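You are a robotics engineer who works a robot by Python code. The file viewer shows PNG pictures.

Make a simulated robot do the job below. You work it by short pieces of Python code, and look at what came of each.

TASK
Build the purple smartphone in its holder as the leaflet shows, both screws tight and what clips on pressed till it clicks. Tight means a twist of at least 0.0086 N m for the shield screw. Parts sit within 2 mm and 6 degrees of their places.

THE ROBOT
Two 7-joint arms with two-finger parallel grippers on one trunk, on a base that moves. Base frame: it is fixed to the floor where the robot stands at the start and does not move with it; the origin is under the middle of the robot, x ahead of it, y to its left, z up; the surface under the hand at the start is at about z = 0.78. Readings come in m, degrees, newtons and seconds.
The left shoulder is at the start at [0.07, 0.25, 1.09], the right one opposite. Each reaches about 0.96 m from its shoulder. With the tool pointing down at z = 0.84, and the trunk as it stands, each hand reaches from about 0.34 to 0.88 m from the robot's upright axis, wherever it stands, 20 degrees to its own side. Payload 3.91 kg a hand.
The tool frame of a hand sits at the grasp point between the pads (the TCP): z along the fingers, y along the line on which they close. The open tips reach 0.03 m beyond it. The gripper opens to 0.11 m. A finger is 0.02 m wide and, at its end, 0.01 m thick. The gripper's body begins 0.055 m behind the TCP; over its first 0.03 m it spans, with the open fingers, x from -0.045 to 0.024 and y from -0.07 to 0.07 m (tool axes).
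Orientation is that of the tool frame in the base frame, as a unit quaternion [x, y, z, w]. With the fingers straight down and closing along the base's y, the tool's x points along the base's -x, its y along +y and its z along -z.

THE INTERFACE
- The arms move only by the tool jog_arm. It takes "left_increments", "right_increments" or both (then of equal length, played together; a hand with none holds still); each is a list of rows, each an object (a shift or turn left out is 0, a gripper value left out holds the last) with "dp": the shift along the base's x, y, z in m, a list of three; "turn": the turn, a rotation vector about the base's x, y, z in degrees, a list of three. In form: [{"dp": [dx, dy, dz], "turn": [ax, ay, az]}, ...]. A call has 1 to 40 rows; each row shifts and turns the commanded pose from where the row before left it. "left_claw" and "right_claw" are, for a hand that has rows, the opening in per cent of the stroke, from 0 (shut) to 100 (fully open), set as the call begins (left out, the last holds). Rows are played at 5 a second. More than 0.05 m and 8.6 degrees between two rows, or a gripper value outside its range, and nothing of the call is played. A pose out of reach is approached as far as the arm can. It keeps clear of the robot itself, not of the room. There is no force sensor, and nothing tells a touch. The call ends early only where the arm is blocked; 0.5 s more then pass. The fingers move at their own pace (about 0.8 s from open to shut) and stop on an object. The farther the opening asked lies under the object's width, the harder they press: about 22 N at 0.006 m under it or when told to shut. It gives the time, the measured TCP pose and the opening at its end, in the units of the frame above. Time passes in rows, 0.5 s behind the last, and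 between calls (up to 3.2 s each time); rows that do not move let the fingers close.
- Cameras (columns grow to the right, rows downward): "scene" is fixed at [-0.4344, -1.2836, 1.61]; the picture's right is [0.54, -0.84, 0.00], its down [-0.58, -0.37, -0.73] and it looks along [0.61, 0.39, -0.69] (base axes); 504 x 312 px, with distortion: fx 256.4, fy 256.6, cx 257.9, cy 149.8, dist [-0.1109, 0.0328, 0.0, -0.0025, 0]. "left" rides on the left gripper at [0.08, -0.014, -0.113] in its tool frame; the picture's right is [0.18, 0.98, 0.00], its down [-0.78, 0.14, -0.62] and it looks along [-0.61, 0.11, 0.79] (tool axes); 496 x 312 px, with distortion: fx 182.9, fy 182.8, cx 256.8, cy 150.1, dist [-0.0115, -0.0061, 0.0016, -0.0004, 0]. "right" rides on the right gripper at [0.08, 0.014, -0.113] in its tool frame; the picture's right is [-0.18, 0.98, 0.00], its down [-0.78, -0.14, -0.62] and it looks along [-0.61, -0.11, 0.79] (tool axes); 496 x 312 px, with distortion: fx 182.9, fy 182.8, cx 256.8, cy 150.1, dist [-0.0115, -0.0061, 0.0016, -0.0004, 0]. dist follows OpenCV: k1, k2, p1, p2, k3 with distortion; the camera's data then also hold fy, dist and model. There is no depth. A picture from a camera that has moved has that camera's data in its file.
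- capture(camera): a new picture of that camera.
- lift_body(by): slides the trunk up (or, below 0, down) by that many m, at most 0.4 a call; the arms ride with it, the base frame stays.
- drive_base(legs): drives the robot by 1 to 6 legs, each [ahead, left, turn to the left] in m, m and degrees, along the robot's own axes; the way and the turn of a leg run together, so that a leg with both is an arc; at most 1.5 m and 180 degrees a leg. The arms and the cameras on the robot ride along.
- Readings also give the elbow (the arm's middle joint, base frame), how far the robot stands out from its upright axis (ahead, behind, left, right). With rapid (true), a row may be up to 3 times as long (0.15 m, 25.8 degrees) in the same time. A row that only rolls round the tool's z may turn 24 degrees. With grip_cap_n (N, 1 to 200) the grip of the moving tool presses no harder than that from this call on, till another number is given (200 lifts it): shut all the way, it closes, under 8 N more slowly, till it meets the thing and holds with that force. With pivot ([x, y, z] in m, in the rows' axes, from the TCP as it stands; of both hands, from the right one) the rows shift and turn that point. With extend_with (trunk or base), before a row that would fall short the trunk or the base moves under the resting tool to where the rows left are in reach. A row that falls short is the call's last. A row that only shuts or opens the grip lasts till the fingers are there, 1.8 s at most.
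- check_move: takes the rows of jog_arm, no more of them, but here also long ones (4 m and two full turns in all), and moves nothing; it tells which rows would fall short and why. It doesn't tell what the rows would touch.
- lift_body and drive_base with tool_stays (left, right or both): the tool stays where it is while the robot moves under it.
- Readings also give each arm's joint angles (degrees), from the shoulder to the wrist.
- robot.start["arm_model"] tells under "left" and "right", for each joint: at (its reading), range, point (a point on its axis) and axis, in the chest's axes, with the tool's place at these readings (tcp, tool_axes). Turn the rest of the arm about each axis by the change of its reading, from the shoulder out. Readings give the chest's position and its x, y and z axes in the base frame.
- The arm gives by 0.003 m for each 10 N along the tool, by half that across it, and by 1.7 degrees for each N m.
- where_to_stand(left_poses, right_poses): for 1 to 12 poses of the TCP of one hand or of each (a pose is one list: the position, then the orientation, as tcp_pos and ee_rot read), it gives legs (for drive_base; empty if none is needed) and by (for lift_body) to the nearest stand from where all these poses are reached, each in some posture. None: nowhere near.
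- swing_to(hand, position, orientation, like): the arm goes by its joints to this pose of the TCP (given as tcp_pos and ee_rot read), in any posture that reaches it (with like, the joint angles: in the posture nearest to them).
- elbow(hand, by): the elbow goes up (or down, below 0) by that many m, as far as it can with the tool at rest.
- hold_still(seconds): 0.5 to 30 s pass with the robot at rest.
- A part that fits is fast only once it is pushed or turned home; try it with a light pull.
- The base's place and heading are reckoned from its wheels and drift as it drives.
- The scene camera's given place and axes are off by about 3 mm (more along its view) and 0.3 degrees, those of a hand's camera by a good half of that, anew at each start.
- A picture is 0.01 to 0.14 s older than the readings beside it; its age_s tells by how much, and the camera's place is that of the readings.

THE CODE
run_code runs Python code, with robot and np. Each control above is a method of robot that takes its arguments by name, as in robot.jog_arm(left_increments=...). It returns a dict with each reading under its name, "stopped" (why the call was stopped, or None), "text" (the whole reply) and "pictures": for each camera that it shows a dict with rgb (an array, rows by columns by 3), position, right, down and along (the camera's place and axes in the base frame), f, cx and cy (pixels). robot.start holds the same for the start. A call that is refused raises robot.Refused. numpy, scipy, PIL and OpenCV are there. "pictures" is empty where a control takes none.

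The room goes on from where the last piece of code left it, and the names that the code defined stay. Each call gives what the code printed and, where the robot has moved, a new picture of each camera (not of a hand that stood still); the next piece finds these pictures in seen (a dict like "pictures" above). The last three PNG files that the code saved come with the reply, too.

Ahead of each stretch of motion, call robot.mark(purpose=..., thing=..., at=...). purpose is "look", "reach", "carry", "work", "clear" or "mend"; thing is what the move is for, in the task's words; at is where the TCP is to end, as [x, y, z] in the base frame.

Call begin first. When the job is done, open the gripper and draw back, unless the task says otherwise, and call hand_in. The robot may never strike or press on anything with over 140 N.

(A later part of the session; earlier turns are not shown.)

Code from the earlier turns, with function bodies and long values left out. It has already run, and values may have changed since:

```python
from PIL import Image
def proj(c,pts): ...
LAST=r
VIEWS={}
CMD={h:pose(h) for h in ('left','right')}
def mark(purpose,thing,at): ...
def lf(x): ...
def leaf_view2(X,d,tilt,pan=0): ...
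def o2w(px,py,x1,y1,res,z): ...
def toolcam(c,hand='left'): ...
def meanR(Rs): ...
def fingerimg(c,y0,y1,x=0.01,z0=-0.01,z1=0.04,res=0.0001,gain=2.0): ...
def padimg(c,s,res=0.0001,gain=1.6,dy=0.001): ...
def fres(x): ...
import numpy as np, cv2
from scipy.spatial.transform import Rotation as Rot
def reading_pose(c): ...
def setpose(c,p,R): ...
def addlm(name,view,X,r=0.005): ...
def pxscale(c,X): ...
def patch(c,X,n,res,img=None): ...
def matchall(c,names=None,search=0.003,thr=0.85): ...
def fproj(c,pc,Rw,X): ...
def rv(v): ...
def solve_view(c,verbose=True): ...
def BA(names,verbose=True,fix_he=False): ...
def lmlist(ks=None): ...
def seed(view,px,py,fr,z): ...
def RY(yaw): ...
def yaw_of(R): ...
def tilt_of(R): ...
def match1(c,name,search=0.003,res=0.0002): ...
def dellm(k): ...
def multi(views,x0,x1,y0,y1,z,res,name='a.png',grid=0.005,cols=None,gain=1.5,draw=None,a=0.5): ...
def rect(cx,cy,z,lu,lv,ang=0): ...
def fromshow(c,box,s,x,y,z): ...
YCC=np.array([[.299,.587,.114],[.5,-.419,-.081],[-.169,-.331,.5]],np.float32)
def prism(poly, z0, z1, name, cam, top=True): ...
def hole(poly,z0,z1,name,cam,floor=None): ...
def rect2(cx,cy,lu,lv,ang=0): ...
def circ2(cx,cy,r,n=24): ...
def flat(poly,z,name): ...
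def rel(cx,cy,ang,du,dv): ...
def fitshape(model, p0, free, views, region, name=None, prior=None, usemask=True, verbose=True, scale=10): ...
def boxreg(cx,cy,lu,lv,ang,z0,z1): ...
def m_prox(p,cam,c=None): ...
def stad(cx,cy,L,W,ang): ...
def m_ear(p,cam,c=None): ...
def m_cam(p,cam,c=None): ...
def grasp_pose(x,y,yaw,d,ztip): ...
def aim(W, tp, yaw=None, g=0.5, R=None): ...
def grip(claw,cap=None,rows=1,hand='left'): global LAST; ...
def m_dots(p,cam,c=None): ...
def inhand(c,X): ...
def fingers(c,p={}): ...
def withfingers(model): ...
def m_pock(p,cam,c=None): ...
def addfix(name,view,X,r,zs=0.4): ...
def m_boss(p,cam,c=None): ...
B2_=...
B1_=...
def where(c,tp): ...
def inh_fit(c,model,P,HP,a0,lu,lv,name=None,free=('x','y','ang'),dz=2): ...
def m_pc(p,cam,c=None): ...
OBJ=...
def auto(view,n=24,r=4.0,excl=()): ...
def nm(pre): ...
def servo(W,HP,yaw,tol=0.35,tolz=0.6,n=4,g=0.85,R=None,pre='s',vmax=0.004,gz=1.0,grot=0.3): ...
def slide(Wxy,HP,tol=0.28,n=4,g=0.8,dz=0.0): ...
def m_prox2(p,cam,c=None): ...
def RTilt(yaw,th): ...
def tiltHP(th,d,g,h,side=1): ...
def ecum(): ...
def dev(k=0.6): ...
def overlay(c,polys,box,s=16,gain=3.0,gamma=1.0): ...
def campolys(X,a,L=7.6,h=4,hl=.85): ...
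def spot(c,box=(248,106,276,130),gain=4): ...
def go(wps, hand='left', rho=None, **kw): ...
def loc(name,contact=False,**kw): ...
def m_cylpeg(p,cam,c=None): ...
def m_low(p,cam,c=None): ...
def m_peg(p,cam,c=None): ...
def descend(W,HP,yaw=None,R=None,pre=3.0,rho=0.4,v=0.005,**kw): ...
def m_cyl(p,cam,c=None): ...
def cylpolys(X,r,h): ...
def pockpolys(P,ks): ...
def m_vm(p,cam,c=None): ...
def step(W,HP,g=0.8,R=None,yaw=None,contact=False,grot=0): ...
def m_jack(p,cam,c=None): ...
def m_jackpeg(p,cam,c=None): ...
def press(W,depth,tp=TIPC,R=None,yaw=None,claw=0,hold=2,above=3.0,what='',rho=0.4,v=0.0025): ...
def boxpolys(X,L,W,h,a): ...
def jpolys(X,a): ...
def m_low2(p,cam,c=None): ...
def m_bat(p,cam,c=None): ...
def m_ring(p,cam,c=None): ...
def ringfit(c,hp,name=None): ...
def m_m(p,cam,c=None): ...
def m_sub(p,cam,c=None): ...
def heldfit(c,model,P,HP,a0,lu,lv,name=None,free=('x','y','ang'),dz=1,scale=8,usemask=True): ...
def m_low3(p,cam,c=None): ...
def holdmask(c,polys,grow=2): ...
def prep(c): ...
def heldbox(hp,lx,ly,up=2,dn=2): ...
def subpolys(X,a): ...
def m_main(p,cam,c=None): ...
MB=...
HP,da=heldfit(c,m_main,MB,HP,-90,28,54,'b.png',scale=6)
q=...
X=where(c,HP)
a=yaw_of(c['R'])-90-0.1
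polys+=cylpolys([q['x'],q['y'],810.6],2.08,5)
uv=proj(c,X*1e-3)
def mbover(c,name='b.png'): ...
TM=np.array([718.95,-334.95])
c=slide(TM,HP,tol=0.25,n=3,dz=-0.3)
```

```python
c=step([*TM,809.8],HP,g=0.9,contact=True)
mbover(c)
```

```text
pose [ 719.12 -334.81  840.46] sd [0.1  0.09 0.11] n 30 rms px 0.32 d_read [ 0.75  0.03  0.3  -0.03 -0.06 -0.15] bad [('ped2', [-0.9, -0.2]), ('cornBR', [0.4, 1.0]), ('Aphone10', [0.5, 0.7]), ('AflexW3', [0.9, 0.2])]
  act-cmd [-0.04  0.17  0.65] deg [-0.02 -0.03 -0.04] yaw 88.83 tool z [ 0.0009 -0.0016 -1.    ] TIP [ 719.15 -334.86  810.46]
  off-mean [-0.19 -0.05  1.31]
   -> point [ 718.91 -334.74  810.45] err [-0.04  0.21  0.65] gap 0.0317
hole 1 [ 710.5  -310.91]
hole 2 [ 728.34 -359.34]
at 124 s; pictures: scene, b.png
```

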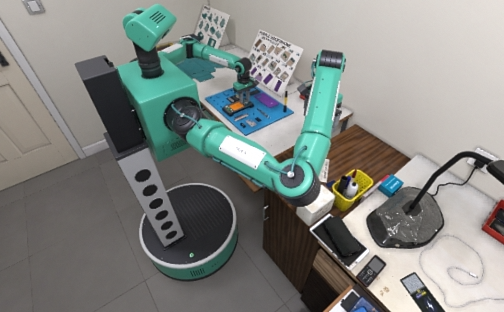

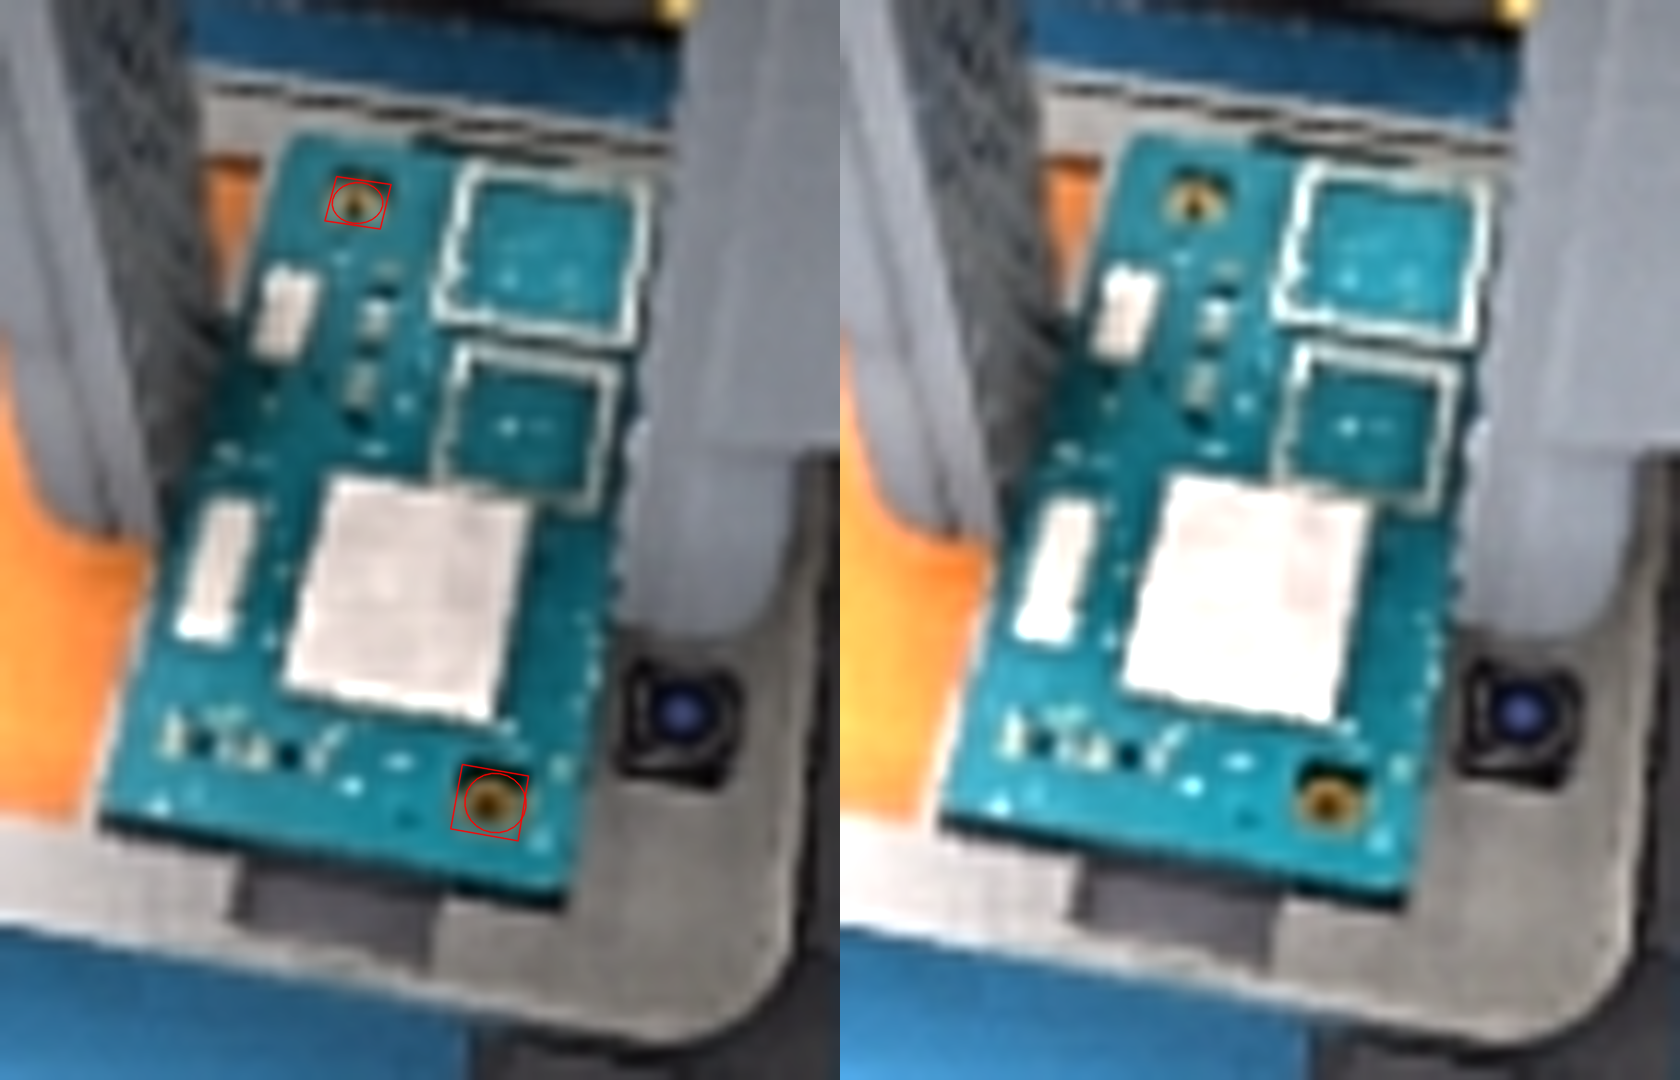

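```python
names=[k for k in VIEWS if k.startswith(('s_','d_'))][-5:]; print(names)
for k in names[-2:]:
    cc=VIEWS[k]; X=where(cc,HP); a=yaw_of(cc['R'])-90-0.1
    q=fitshape(m_main,MB|dict(x=X[0],y=X[1],z=X[2],ang=a,ped=0),['x','z','ang'],[cc],boxreg(X[0],X[1],28,55,a,X[2]-1,X[2]+1),None,usemask=False)
    print(inhand(cc,[q['x'],q['y'],q['z']]).round(2),q['ang']-a,q['z'])
    q=fitshape(m_main,MB|dict(x=X[0],y=X[1],z=X[2],ang=a,ped=0),['x','y','z','ang'],[cc],boxreg(X[0],X[1],28,55,a,X[2]-1,X[2]+1),None,usemask=False)
    print(inhand(cc,[q['x'],q['y'],q['z']]).round(2),q['ang']-a,q['z'])
ims=[]
for k in names[0:1]+names[-2:]:
    cc=VIEWS[k]; row=[]
    for B in (B1_,B2_):
        uv=proj(VIEWS[names[-1]],np.array([B['x'],B['y'],810.6])*1e-3).round().astype(int)
        row.append(overlay(cc,[],(uv[0]-7,uv[1]-7,uv[0]+8,uv[1]+8),s=32,gain=2.2))
    ims.append(np.vstack(row))
Image.fromarray(np.hstack(ims)).save('a.png')
```

```text
['d_28', 's_29', 's_30', 's_31', 's_32']
x=718.79(0.04) z=811.98(0.07) ang=-1.23(0.14) rms 7.1
[-0.11  0.25 30.01] 0.0 811.9755947095922
x=718.79(0.04) y=-334.53(0.07) z=811.98(0.12) ang=-1.23(0.14) rms 7.1
[-0.11  0.25 30.01] 0.0 811.9755947095922
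x=719.01(0.04) z=811.40(0.06) ang=-1.18(0.13) rms 7.1
[-0.11  0.14 29.06] 0.09061180065551455 811.3954574513792
x=718.92(0.03) y=-334.35(0.07) z=810.45(0.10) ang=-1.19(0.14) rms 7.1
[-0.51  0.24 30.01] 0.07342326469476324 810.4472523268762
at 124 s; pictures: a.png
```

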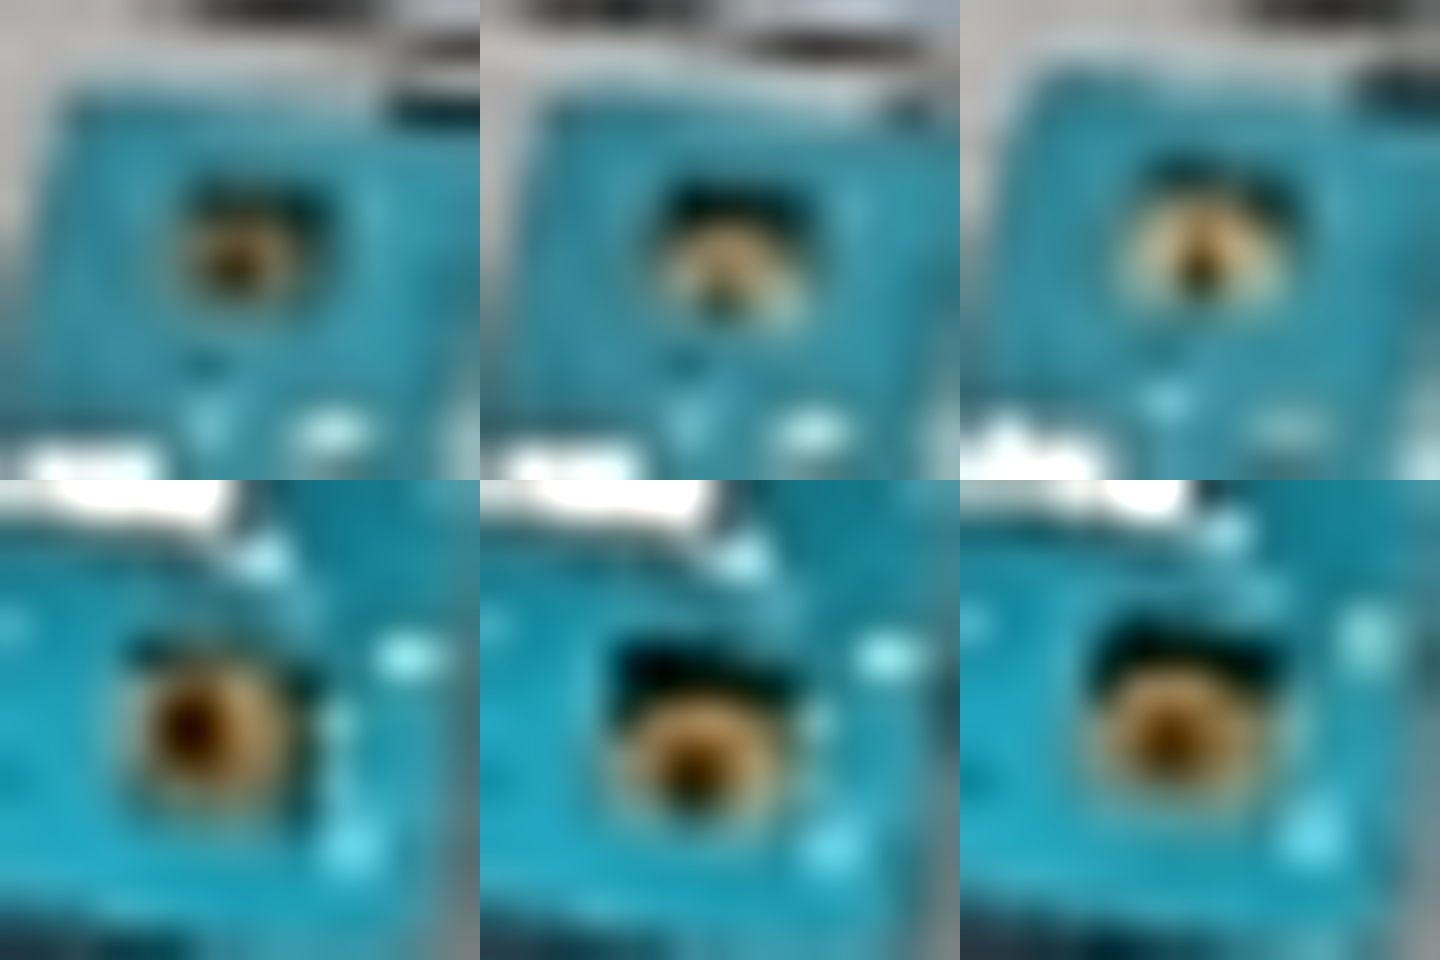

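```python
def bossview(cs,name='a.png'):
    ims=[]
    for cc in cs:
        row=[]
        for B in (B1_,B2_):
            uv=proj(cs[-1],np.array([B['x'],B['y'],810.6])*1e-3).round().astype(int)
            row.append(overlay(cc,[],(uv[0]-7,uv[1]-7,uv[0]+8,uv[1]+8),s=32,gain=2.2))
        ims.append(np.vstack(row))
    Image.fromarray(np.hstack(ims)).save(name)
c0=c
c=step([718.9,-335.3,810.2],HP,g=1.0,contact=True)
bossview([c0,c])
```

```text
pose [ 719.37 -335.2   839.83] sd [0.1  0.09 0.11] n 31 rms px 0.39 d_read [ 0.44 -0.61  0.07  0.   -0.12 -0.15] bad [('ped2', [-0.9, -0.0]), ('cornBR', [0.7, 1.3]), ('Aphone10', [0.5, 0.8]), ('AflexW2', [1.4, 0.3]), ('AflexW4', [1.1, 0.3])]
  act-cmd [ 0.25  0.17 -0.38] deg [0.1  0.04 0.02] yaw 88.85 tool z [ 0.0001  0.0001 -1.    ] TIP [ 719.37 -335.2   809.83]
  off-mean [0.06 0.12 0.94]
   -> point [ 719.13 -335.08  809.82] err [ 0.23  0.22 -0.38] gap 0.0317
at 124 s; pictures: scene, a.png
```

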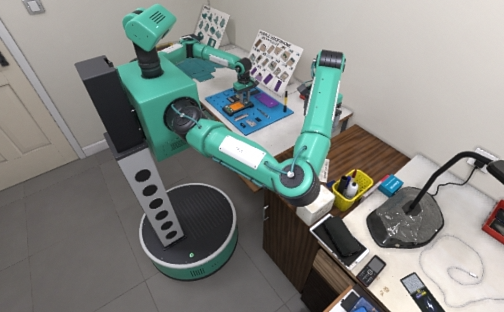

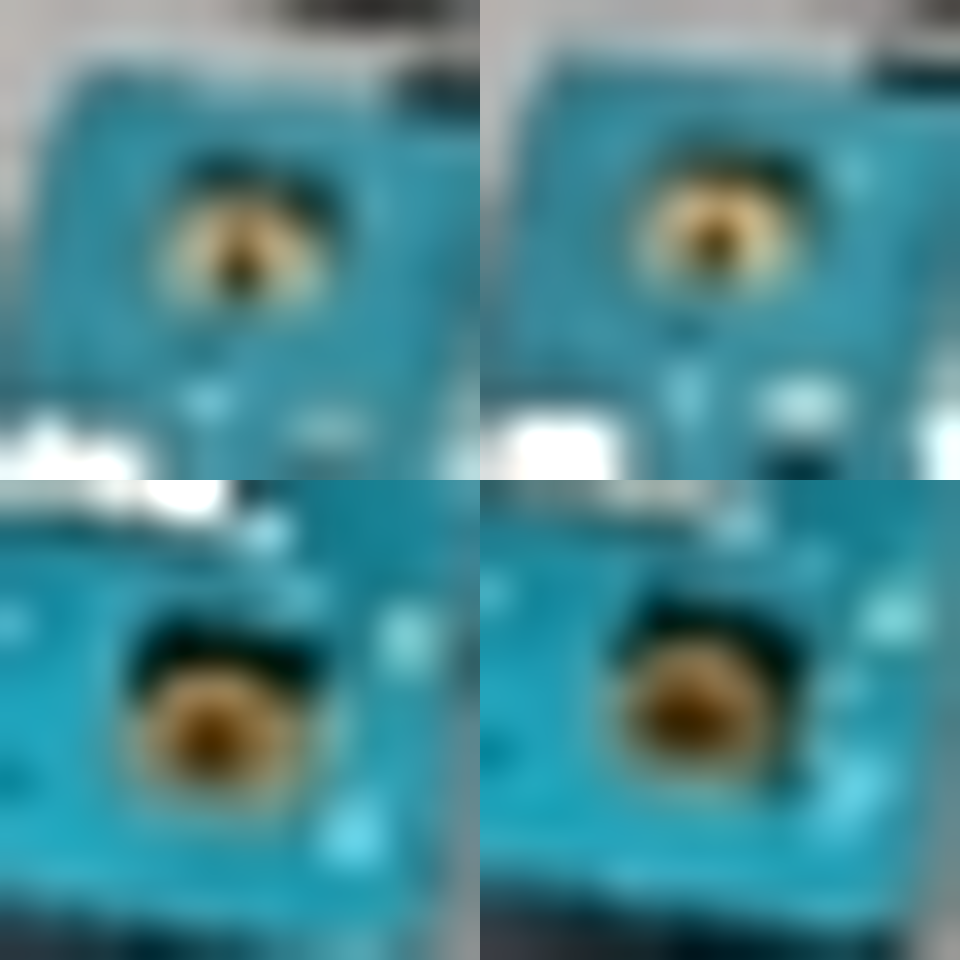

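```python
from scipy.optimize import least_squares
from scipy.ndimage import map_coordinates
def rigid_in_hand(c0,c1,HP,lx,ly,free=(0,1,2,3,4,5),sig=0.8,step=0.7,hz=0.0):
    # photometric 6-dof motion (tool axes; mm, deg) of a flat held part between two views
    xs=np.arange(-lx/2,lx/2,step); ys=np.arange(-ly/2,ly/2,step); G=np.array([[x,y,-hz] for x in xs for y in ys])
    def samp(c,img,P):
        uv=proj(c,(c['p']*1e3+(np.array(HP)+P)@c['R'].T)*1e-3); return np.stack([map_coordinates(img[...,k],[uv[:,1],uv[:,0]],order=3,prefilter=False) for k in range(img.shape[2])],1)
    f=lambda c: cv2.GaussianBlur(c['f32']@YCC[0],(0,0),sig)[...,None]
    i0,i1=f(c0),f(c1); a=samp(c0,i0,G)
    B=np.c_[np.ones(len(G)),a[:,0],a[:,0]*G[:,0]/lx,a[:,0]*G[:,1]/ly]
    def res(x):
        v=np.zeros(6); v[list(free)]=x
        b=samp(c1,i1,G@Rot.from_rotvec(v[3:],degrees=True).as_matrix().T+v[:3])[:,0]
        return b-B@np.linalg.lstsq(B,b,rcond=None)[0]
    r=least_squares(res,np.zeros(len(free))+1e-3,diff_step=None,x_scale=1,loss='soft_l1',f_scale=3,jac='3-point')
    v=np.zeros(6); v[list(free)]=r.x
    sd=np.sqrt(np.diag(np.linalg.inv(r.jac.T@r.jac))*np.mean(r.fun**2))*4
    print('shift',v[:3].round(2),'turn',v[3:].round(2),'sd',sd.round(2),'rms %.2f'%np.sqrt(np.mean(r.fun**2))); return v
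names=[k for k in VIEWS if k.startswith(('s_','d_'))][-6:]; print(names)
for k in names[-4:]:
    if k=='s_31': continue
    print(k); rigid_in_hand(VIEWS['s_31'],VIEWS[k],HP,54,27); rigid_in_hand(VIEWS['s_31'],VIEWS[k],HP,54,27,free=(0,1,2,4))
mbover(c)
```

```text
['d_28', 's_29', 's_30', 's_31', 's_32', 's_33']
s_30
shift [-0.05  0.02  0.09] turn [-0.12 -0.13  0.04] sd [0.13 0.03 0.25 0.34 0.25 0.08] rms 1.87
shift [-0.02  0.02  0.03] turn [ 0.   -0.07  0.  ] sd [0.13 0.03 0.23 0.23] rms 1.88
s_32
shift [ 0.11 -0.06 -1.06] turn [-0.08  0.13 -0.01] sd [0.2  0.05 0.37 0.53 0.38 0.12] rms 2.47
shift [ 0.1  -0.05 -1.05] turn [0.   0.11 0.  ] sd [0.19 0.05 0.35 0.37] rms 2.47
s_33
shift [-0.2   0.01 -1.68] turn [ 1.15 -0.21 -0.46] sd [0.22 0.06 0.41 0.54 0.39 0.12] rms 2.51
shift [-0.57  0.05 -1.  ] turn [ 0.   -0.73  0.  ] sd [0.23 0.06 0.43 0.44] rms 2.80
hole 1 [ 710.72 -311.25]
hole 2 [ 728.57 -359.67]
at 124 s; pictures: b.png
```

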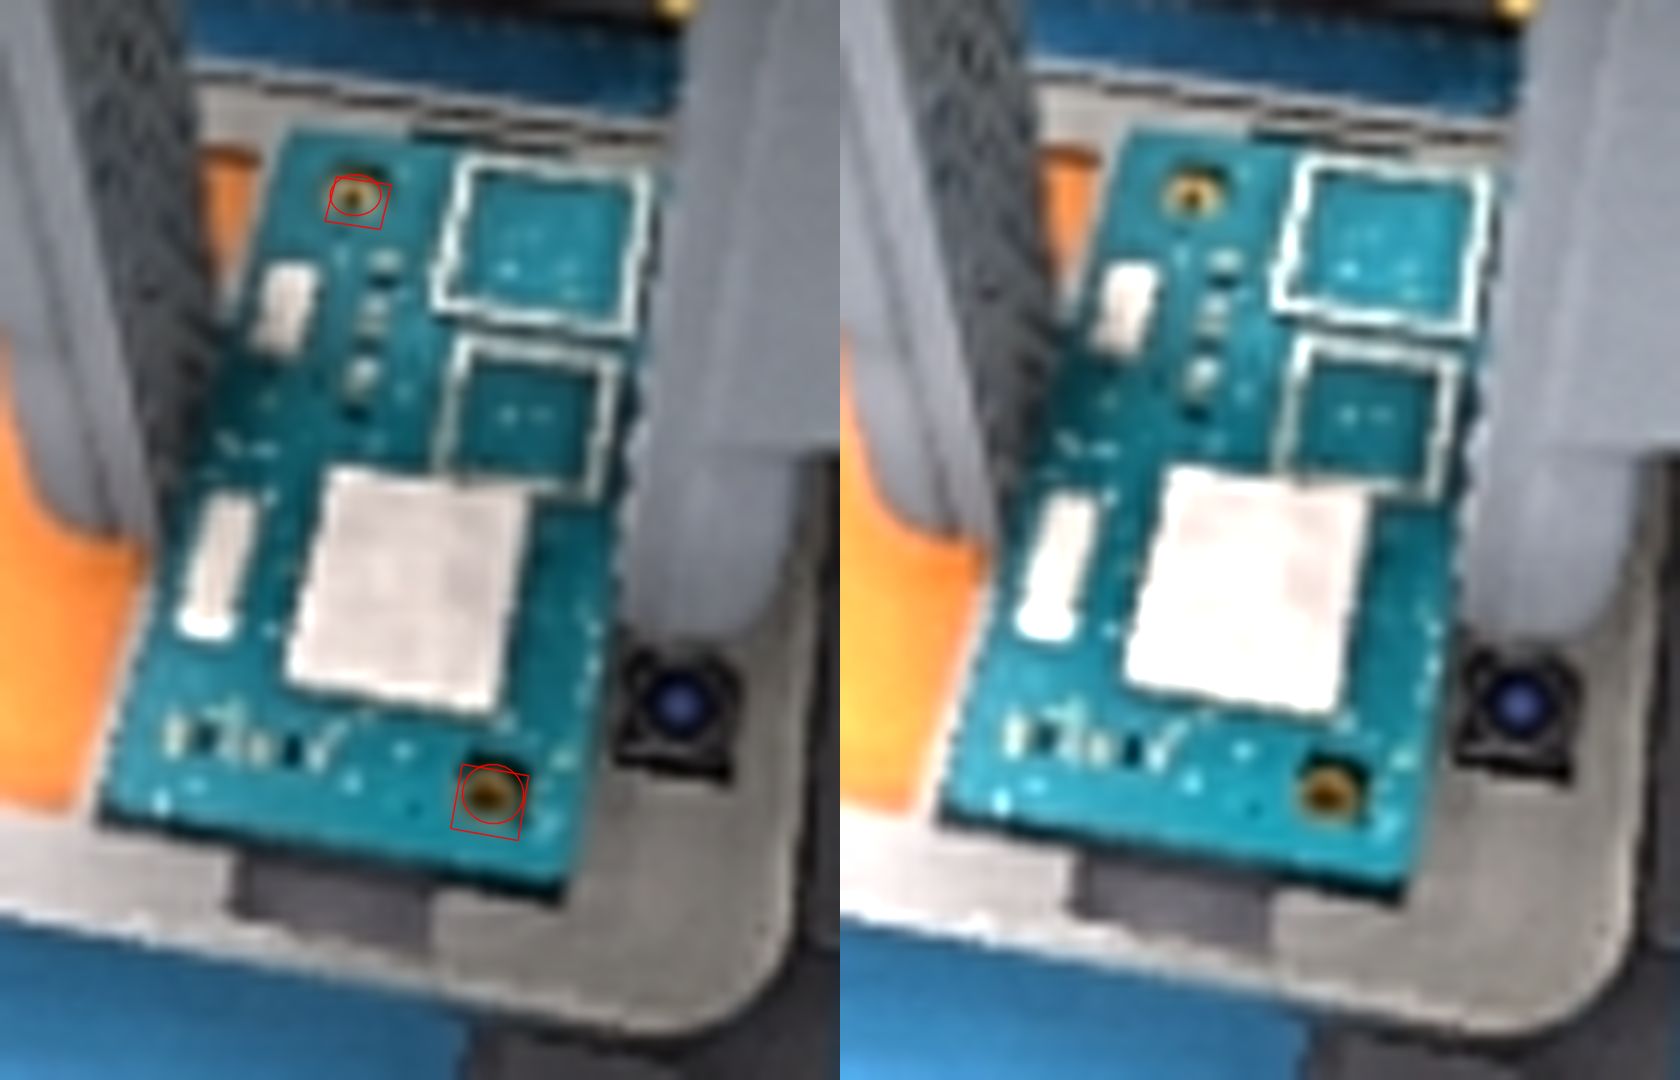

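```python
def m_hb(p,cam,c=None):
    a=p['ang']; z=p['zt']; x,y,w=p['x'],p['y'],p['w']; bx,by=x+p['dx'],y+p['dy']
    o=flat(rect2(x,y,w+3,w+3,a),z,'dark')+flat(circ2(bx,by,p['r']),p['zb'],'boss')+flat(circ2(bx,by,p['r1']),p['zb'],'bh')
    for du,dv,lu,lv in((w/2+4,0,8,w+16),(-w/2-4,0,8,w+16),(0,w/2+4,w+1,8),(0,-w/2-4,w+1,8)):
        o+=flat(rect2(*rel(x,y,a,du,dv),lu,lv,a),z,'top')
    return o
ims=[]
for k,zt in (('d_28',812.86),('s_30',811.84),('s_31',811.98),('s_32',811.5),('s_33',811.5)):
    cc=VIEWS[k]; X=where(cc,HP); a=yaw_of(cc['R'])-90-0.1
    for h in '12':
        H=rel(X[0],X[1],a,MB['h%su'%h],MB['h%sv'%h]); B=B1_ if h=='1' else B2_
        p=dict(x=H[0],y=H[1],w=4.8,ang=a,zt=zt,zb=810.55,dx=B['x']-.2-H[0],dy=B['y']-H[1],r=2.05,r1=0.9)
        print(k,h,end=' ')
        q=fitshape(m_hb,p,['x','y','dx','dy','w','r1'],[cc],boxreg(H[0],H[1],7.5,7.5,a,zt,zt),'t.png',usemask=False,scale=16)
        ims.append(np.array(Image.open('t.png').convert('RGB').resize((160,340))))
Image.fromarray(np.clip(np.hstack(ims)*1.0,0,255).astype(np.uint8)).save('a.png')
```

```text
d_28 1 x=710.90(0.05) y=-311.98(0.07) dx=-0.70(0.06) dy=0.55(0.15) w=4.71(0.08) r1=0.98(0.24) rms 1.1
d_28 2 x=729.05(0.18) y=-360.39(0.12) dx=-0.84(0.22) dy=0.39(0.18) w=5.17(0.24) r1=1.11(0.40) rms 4.2
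s_30 1 x=710.40(0.05) y=-311.78(0.08) dx=-0.15(0.04) dy=0.45(0.08) w=4.49(0.14) r1=1.16(0.17) rms 1.3
s_30 2 x=728.40(0.12) y=-360.03(0.12) dx=0.12(0.12) dy=0.18(0.13) w=4.57(0.26) r1=1.10(0.25) rms 4.2
s_31 1 x=710.26(0.04) y=-310.37(0.07) dx=-0.06(0.05) dy=-0.77(0.14) w=4.68(0.11) r1=1.09(0.22) rms 1.4
s_31 2 x=728.30(0.09) y=-358.83(0.13) dx=0.07(0.10) dy=-1.00(0.24) w=4.38(0.16) r1=1.04(0.36) rms 4.3
s_32 1 x=710.57(0.06) y=-310.84(0.10) dx=-0.26(0.06) dy=-0.55(0.12) w=4.70(0.13) r1=1.06(0.14) rms 1.5
s_32 2 x=728.44(0.07) y=-359.05(0.08) dx=-0.05(0.07) dy=-0.88(0.19) w=4.46(0.12) r1=1.50(0.28) rms 3.6
s_33 1 x=710.50(0.08) y=-310.74(0.14) dx=-0.23(0.07) dy=-0.70(0.19) w=4.75(0.19) r1=0.78(0.26) rms 1.9
s_33 2 x=728.79(0.08) y=-359.07(0.08) dx=-0.38(0.11) dy=-0.71(0.15) w=4.72(0.10) r1=1.07(0.25) rms 3.5
at 124 s; pictures: t.png, a.png
```

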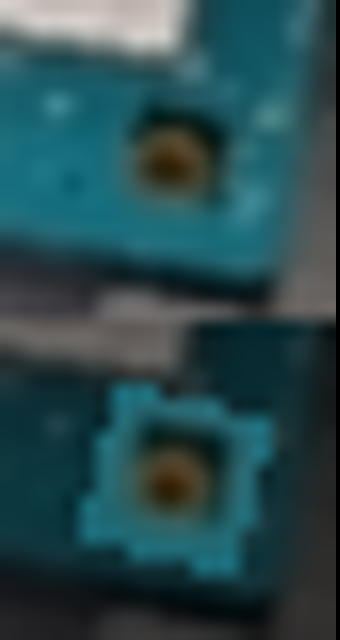

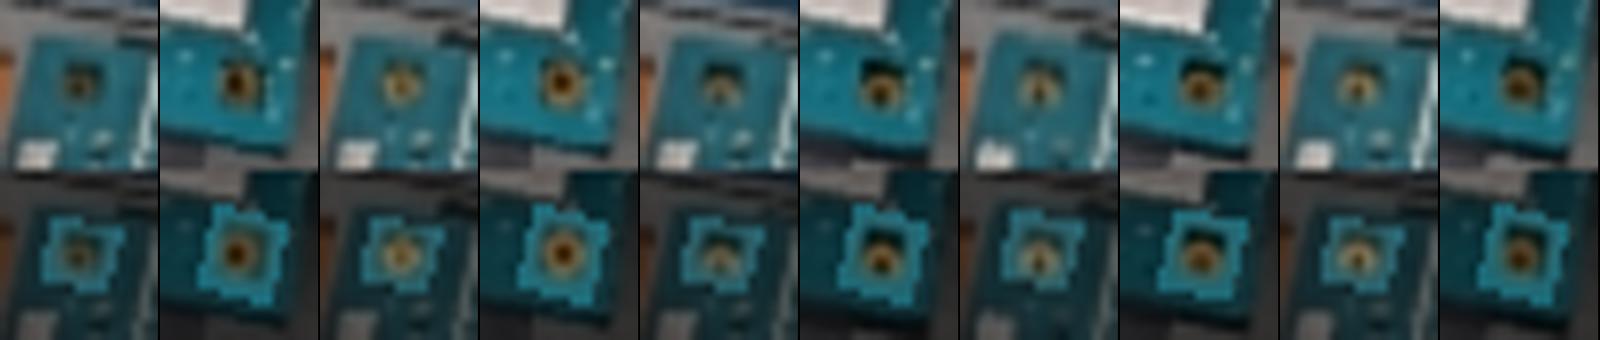

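```python
def hb(cc,HPn):
    X=where(cc,HPn); a=yaw_of(cc['R'])-90+0.2; out=[]
    for h in '12':
        H=rel(X[0],X[1],a,MB['h%su'%h],MB['h%sv'%h]); B=B1_ if h=='1' else B2_
        p=dict(x=H[0],y=H[1],w=4.7,ang=a,zt=X[2],zb=810.55,dx=B['x']-.25-H[0],dy=B['y']-.35-H[1],r=2.05,r1=1.05)
        q=fitshape(m_hb,p,['x','y','dx','dy'],[cc],boxreg(H[0],H[1],7.5,7.5,a,X[2],X[2]),None,usemask=False); out.append([q['dx'],q['dy']])
    return np.array(out)
c0=c; p0=CMD['left'][0]
go([(p0+np.array([-0.3,-0.7,0.35])*1e-3,None,0.003)],quiet=True); c=loc(nm('s'),n=6,contact=True)
v=rigid_in_hand(VIEWS['s_31'],c,HP,54,27); HPn=HP+v[:3]; print(where(c,HPn))
print(hb(c,HPn)); bossview([c0,c])
```

```text
pose [ 719.41 -335.5   839.82] sd [0.1  0.08 0.11] n 32 rms px 0.40 d_read [ 0.41 -0.6   0.05  0.01 -0.05 -0.08] bad [('ped1', [-0.8, -0.4]), ('ped2', [-0.9, -0.0]), ('cornBR', [0.7, 1.3]), ('Aphone10', [0.4, 0.8]), ('AflexW3', [-1.1, -0.4]), ('AflexW5', [-1.4, -0.3])]
  act-cmd [ 0.34  0.4  -0.37] deg [ 0.04 -0.06  0.09] yaw 88.95 tool z [ 0.0011  0.0007 -1.    ] TIP [ 719.45 -335.48  809.82]
  off-mean [0.41 0.52 0.57]
shift [-0.04 -0.02 -1.95] turn [ 1.46  0.05 -0.46] sd [0.21 0.05 0.39 0.53 0.37 0.12] rms 2.52
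[ 719.2168828  -335.32414262  811.75781542]
x=710.61(0.08) y=-311.45(0.10) dx=-0.22(0.07) dy=-0.08(0.10) rms 1.8
x=728.90(0.07) y=-359.51(0.07) dx=-0.50(0.11) dy=-0.32(0.13) rms 3.5
[[-0.21606426 -0.08177291]
 [-0.50459635 -0.31600923]]
at 124 s; pictures: scene, a.png
```

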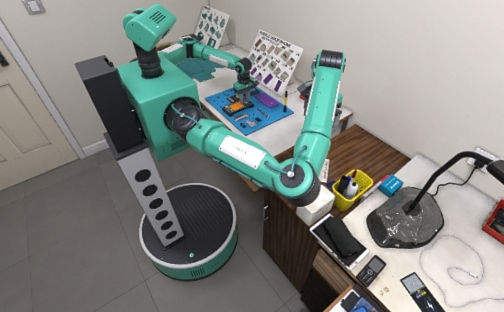

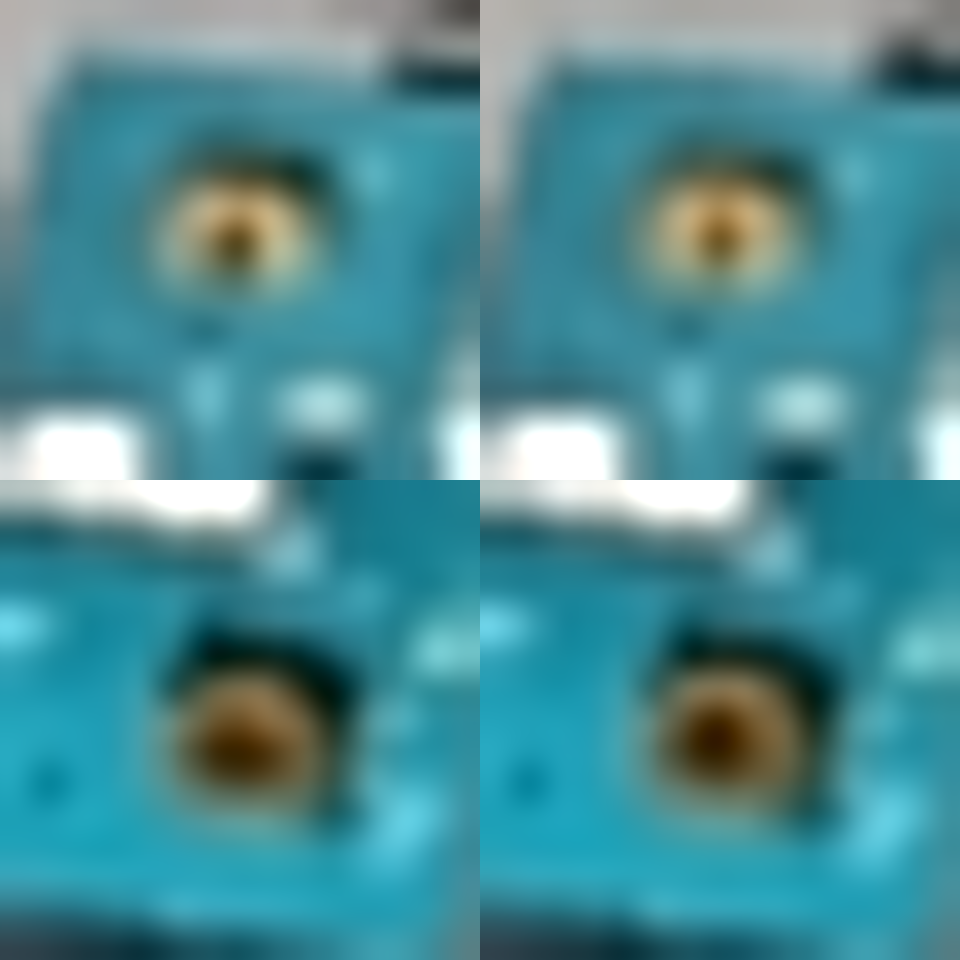

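```python
c0=c; p0=CMD['left'][0]
go([(p0+np.array([-0.42,-0.22,0.15])*1e-3,None,0.003)],quiet=True); c=loc(nm('s'),n=6,contact=True)
v=rigid_in_hand(VIEWS['s_31'],c,HP,54,27); HPn=HP+v[:3]; print(where(c,HPn))
print(hb(c,HPn)); bossview([c0,c])
```

```text
pose [ 718.86 -336.8   839.87] sd [0.1  0.08 0.11] n 31 rms px 0.42 d_read [ 0.44 -0.5  -0.21 -0.02 -0.03 -0.06] bad [('ped1', [-1.0, -0.1]), ('ped2', [-0.9, -0.2]), ('cornBR', [0.3, 1.2]), ('jackp', [0.7, -0.1]), ('Aphone10', [0.4, 0.9]), ('AflexW2', [-1.4, -0.6]), ('AflexW4', [1.2, 0.2]), ('AflexW5', [-1.0, -0.4])]
  act-cmd [-0.13 -1.08 -0.1 ] deg [-0.01 -0.06 -0.04] yaw 88.91 tool z [ 0.0021  0.0005 -1.    ] TIP [ 718.92 -336.78  809.87]
  off-mean [ 0.27 -0.56  0.47]
shift [-0.05 -0.04 -1.97] turn [ 1.58  0.04 -0.38] sd [0.25 0.06 0.46 0.6  0.43 0.14] rms 2.89
[ 718.71161497 -336.61335077  811.82565145]
x=709.89(0.15) y=-313.35(0.16) dx=0.49(0.17) dy=1.88(0.15) rms 2.8
x=728.27(0.11) y=-360.77(0.10) dx=0.28(0.12) dy=0.60(0.11) rms 4.0
[[0.48738679 1.87819453]
 [0.28335057 0.59640222]]
at 125 s; pictures: scene, a.png
```

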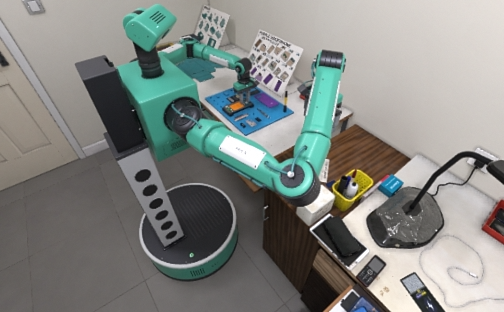

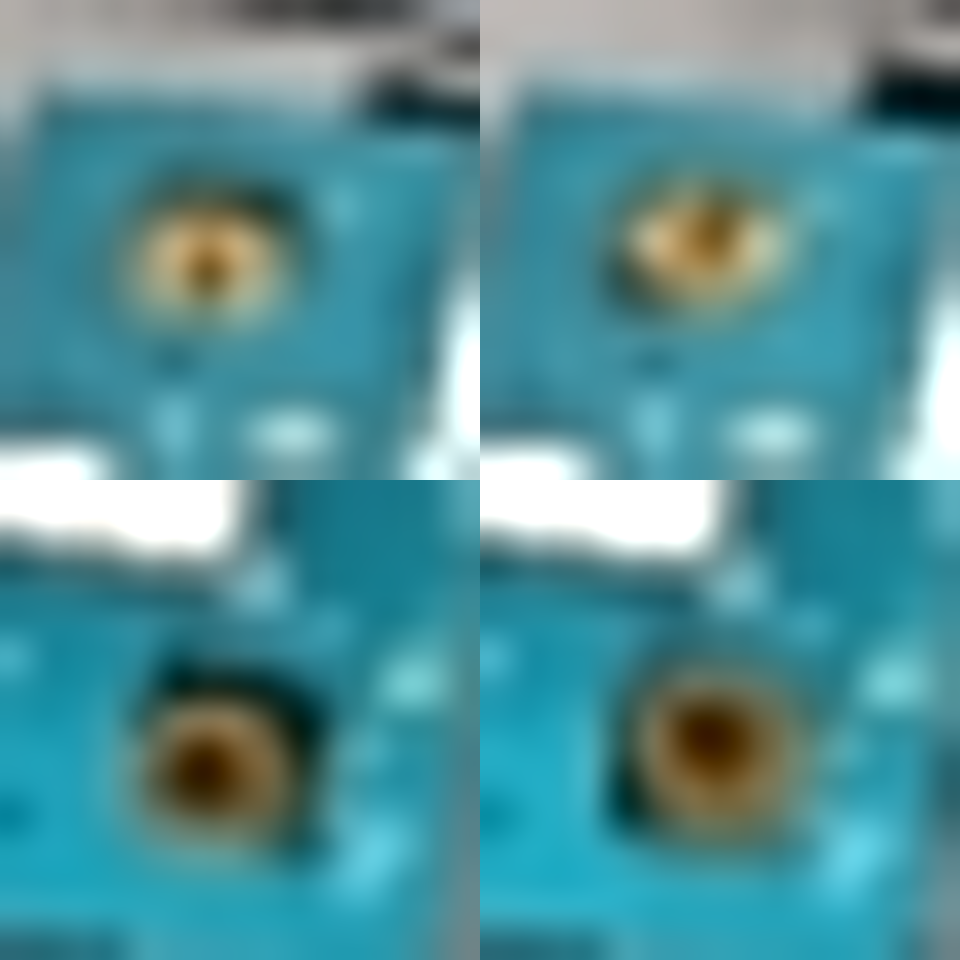

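```python
c0=c
c=slide([719.05,-335.72],[0,0,0],tol=0.22,n=3,g=0.85)
v=rigid_in_hand(VIEWS['s_31'],c,HP,54,27); HPn=HP+v[:3]; print(where(c,HPn))
print(hb(c,HPn)); bossview([c0,c])
```

```text
pose [ 718.71 -336.77  839.82] sd [0.1  0.08 0.11] n 29 rms px 0.31 d_read [ 0.49 -0.45 -0.24 -0.03 -0.07 -0.02] bad [('ped2', [-0.9, -0.2]), ('cornBR', [0.1, 1.1]), ('Aphone10', [0.4, 0.8]), ('AflexW3', [-0.7, -0.4])]
  act-cmd [-0.31 -0.89 -0.05] deg [-0.1  -0.03 -0.1 ] yaw 88.81 tool z [ 0.0028 -0.0013 -1.    ] TIP [ 718.8  -336.81  809.82]
  off-mean [-0.03 -1.45  0.42]
   -> point [ 718.71 -336.77  839.82] err [-0.34 -1.05] gap 0.0315
pose [ 718.99 -335.34  839.95] sd [0.09 0.09 0.1 ] n 31 rms px 0.39 d_read [ 0.04 -1.37  0.53 -0.09 -0.01 -0.01] bad [('ped2', [-0.8, -0.3]), ('cornBR', [0.4, 1.2]), ('Aphone10', [0.4, 0.9]), ('AflexW3', [1.4, 0.2]), ('AflexW4', [-1.3, -0.4])]
  act-cmd [-0.01  0.54  0.14] deg [-0.1   0.05  0.01] yaw 88.83 tool z [ 0.0019 -0.0031 -1.    ] TIP [ 719.04 -335.43  809.95]
  off-mean [-0.05 -0.91  0.42]
   -> point [ 718.99 -335.34  839.95] err [-0.06  0.38] gap 0.0315
pose [ 719.34 -335.01  839.92] sd [0.1  0.08 0.11] n 30 rms px 0.37 d_read [-0.07 -1.29  0.34 -0.01 -0.02 -0.03] bad [('ped2', [-0.9, 0.1]), ('cornBR', [0.8, 1.4]), ('Aphone10', [0.3, 0.8]), ('AflexW3', [-1.4, -0.5])]
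  act-cmd [ 0.3   0.65 -0.03] deg [ 0.08  0.07 -0.01] yaw 88.82 tool z [ 0.0006 -0.0016 -1.    ] TIP [ 719.36 -335.06  809.92]
  off-mean [ 0.25 -0.08  0.27]
   -> point [ 719.34 -335.01  839.92] err [0.29 0.71] gap 0.0315
shift [-0.1  -0.03 -1.95] turn [ 1.57 -0.57 -0.32] sd [0.21 0.05 0.38 0.55 0.36 0.12] rms 2.38
[ 719.14333612 -334.84403691  811.86833788]
x=710.52(0.06) y=-310.86(0.13) dx=-0.18(0.06) dy=-0.41(0.18) rms 1.8
x=728.74(0.06) y=-358.99(0.10) dx=-0.19(0.09) dy=-0.76(0.19) rms 3.6
[[-0.17869613 -0.40977701]
 [-0.18590608 -0.75675442]]
at 126 s; pictures: scene, a.png
```

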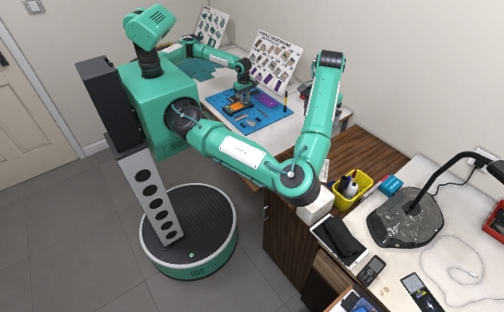

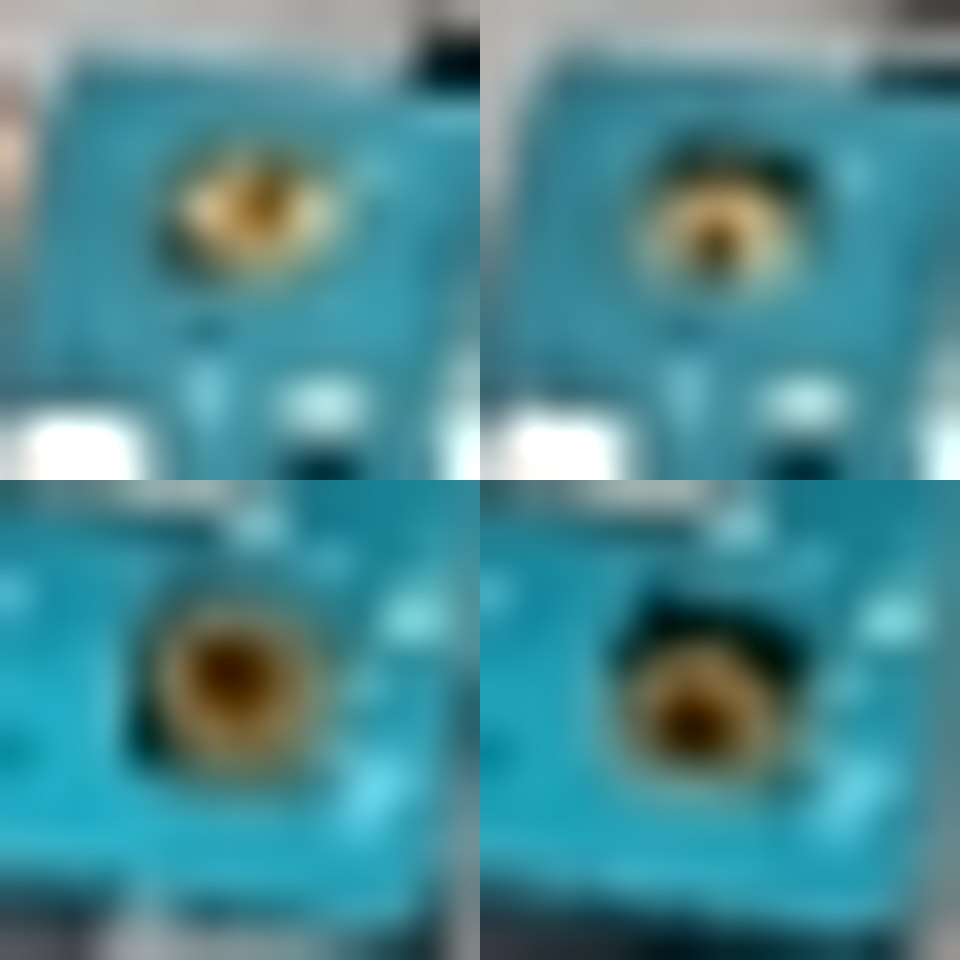

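```python
c0=c; p0=CMD['left'][0]
go([(p0+np.array([-0.15,-0.55,0.1])*1e-3,None,0.003)],quiet=True,hold=2); c=loc(nm('s'),n=6,contact=True)
v=rigid_in_hand(VIEWS['s_31'],c,HP,54,27); HPn=HP+v[:3]; print(where(c,HPn))
print(hb(c,HPn)); bossview([c0,c])
```

```text
pose [ 719.43 -335.01  839.9 ] sd [0.09 0.08 0.1 ] n 32 rms px 0.39 d_read [-0.16 -0.48  0.6  -0.01 -0.04 -0.01] bad [('ped1', [-1.1, -0.1]), ('ped2', [-0.9, 0.1]), ('cornBR', [0.5, 1.3]), ('Aphone10', [0.3, 0.8]), ('AflexW3', [-1.1, -0.4]), ('AflexW5', [-1.3, -0.3])]
  act-cmd [ 0.24  0.55 -0.12] deg [ 0.02 -0.02  0.05] yaw 88.87 tool z [ 0.0009 -0.0013 -1.    ] TIP [ 719.46 -335.05  809.9 ]
  off-mean [0.47 0.53 0.02]
shift [-0.15 -0.01 -1.84] turn [ 1.42 -0.62 -0.32] sd [0.21 0.05 0.39 0.55 0.37 0.12] rms 2.45
[ 719.22712113 -334.78486119  811.7370741 ]
x=710.65(0.07) y=-310.74(0.10) dx=-0.28(0.06) dy=-0.46(0.14) rms 1.9
x=728.85(0.07) y=-359.02(0.08) dx=-0.33(0.09) dy=-0.63(0.14) rms 3.7
[[-0.27534163 -0.46479935]
 [-0.33262676 -0.6333103 ]]
at 127 s; pictures: scene, a.png
```

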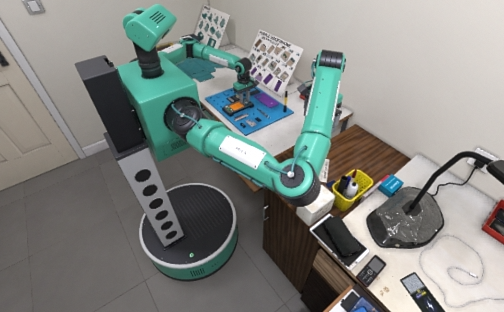

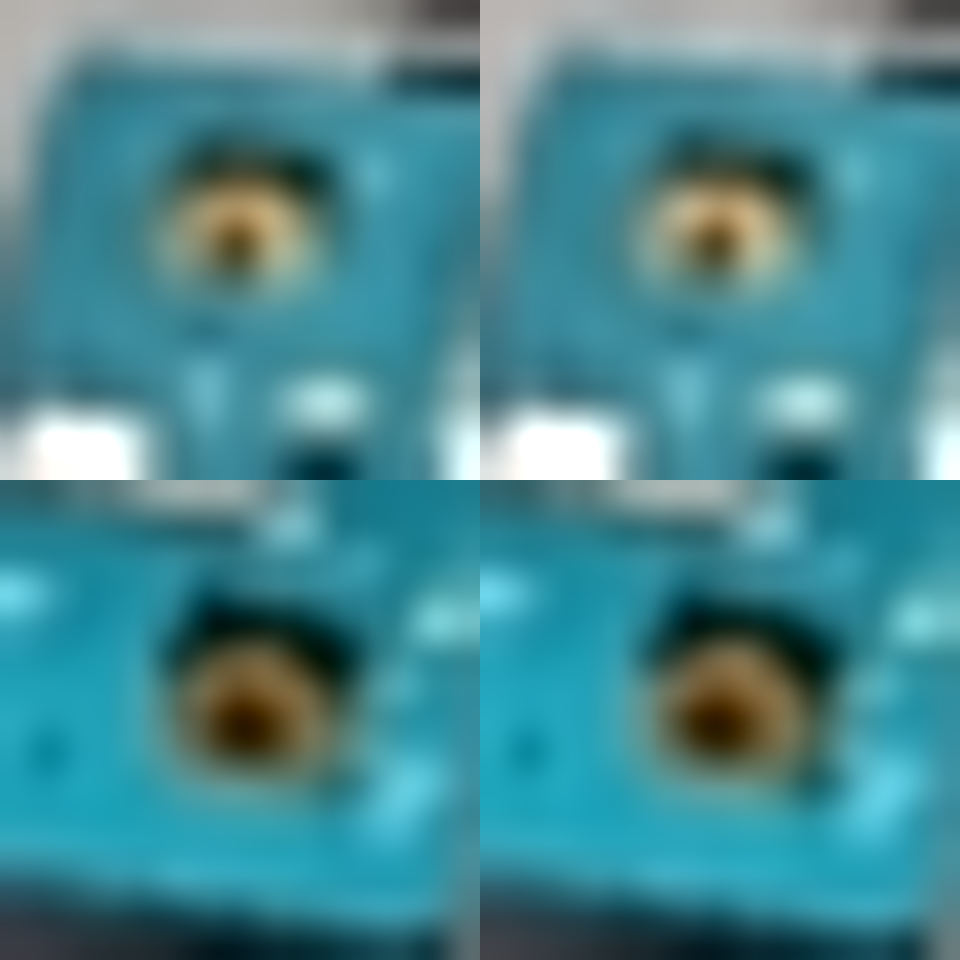

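```python
c0=c; p0=CMD['left'][0]
go([(p0+np.array([-0.15,-0.2,0.35])*1e-3,None,0.003)],quiet=True); c=loc(nm('s'),n=6,contact=True)
v=rigid_in_hand(VIEWS['s_31'],c,HP,54,27); HPn=HP+v[:3]; print(where(c,HPn))
print(hb(c,HPn)); bossview([c0,c])
```

```text
pose [ 719.88 -335.44  839.96] sd [0.09 0.08 0.11] n 32 rms px 0.42 d_read [-0.04  0.65 -0.15  0.03 -0.03 -0.1 ] bad [('ped1', [-1.2, 0.3]), ('ped2', [-1.0, -0.1]), ('cornBR', [0.4, 1.1]), ('Aphone10', [0.3, 0.8]), ('AflexW3', [-1.1, -0.4]), ('AflexW5', [-1.7, -0.5])]
  act-cmd [ 0.6  -0.23 -0.29] deg [0.05 0.01 0.02] yaw 88.89 tool z [ 0.0007 -0.0004 -1.    ] TIP [ 719.9  -335.45  809.96]
  off-mean [ 1.07  0.31 -0.28]
shift [-0.1  -0.02 -1.9 ] turn [ 1.43 -0.45 -0.34] sd [0.23 0.06 0.43 0.61 0.41 0.13] rms 2.73
[ 719.6809172  -335.22948528  811.85659334]
x=711.14(0.08) y=-311.20(0.09) dx=-0.69(0.09) dy=-0.03(0.12) rms 1.9
x=729.27(0.08) y=-359.49(0.08) dx=-0.80(0.12) dy=-0.27(0.14) rms 3.7
[[-0.68724637 -0.03130169]
 [-0.80062468 -0.26525592]]
at 127 s; pictures: scene, a.png
```

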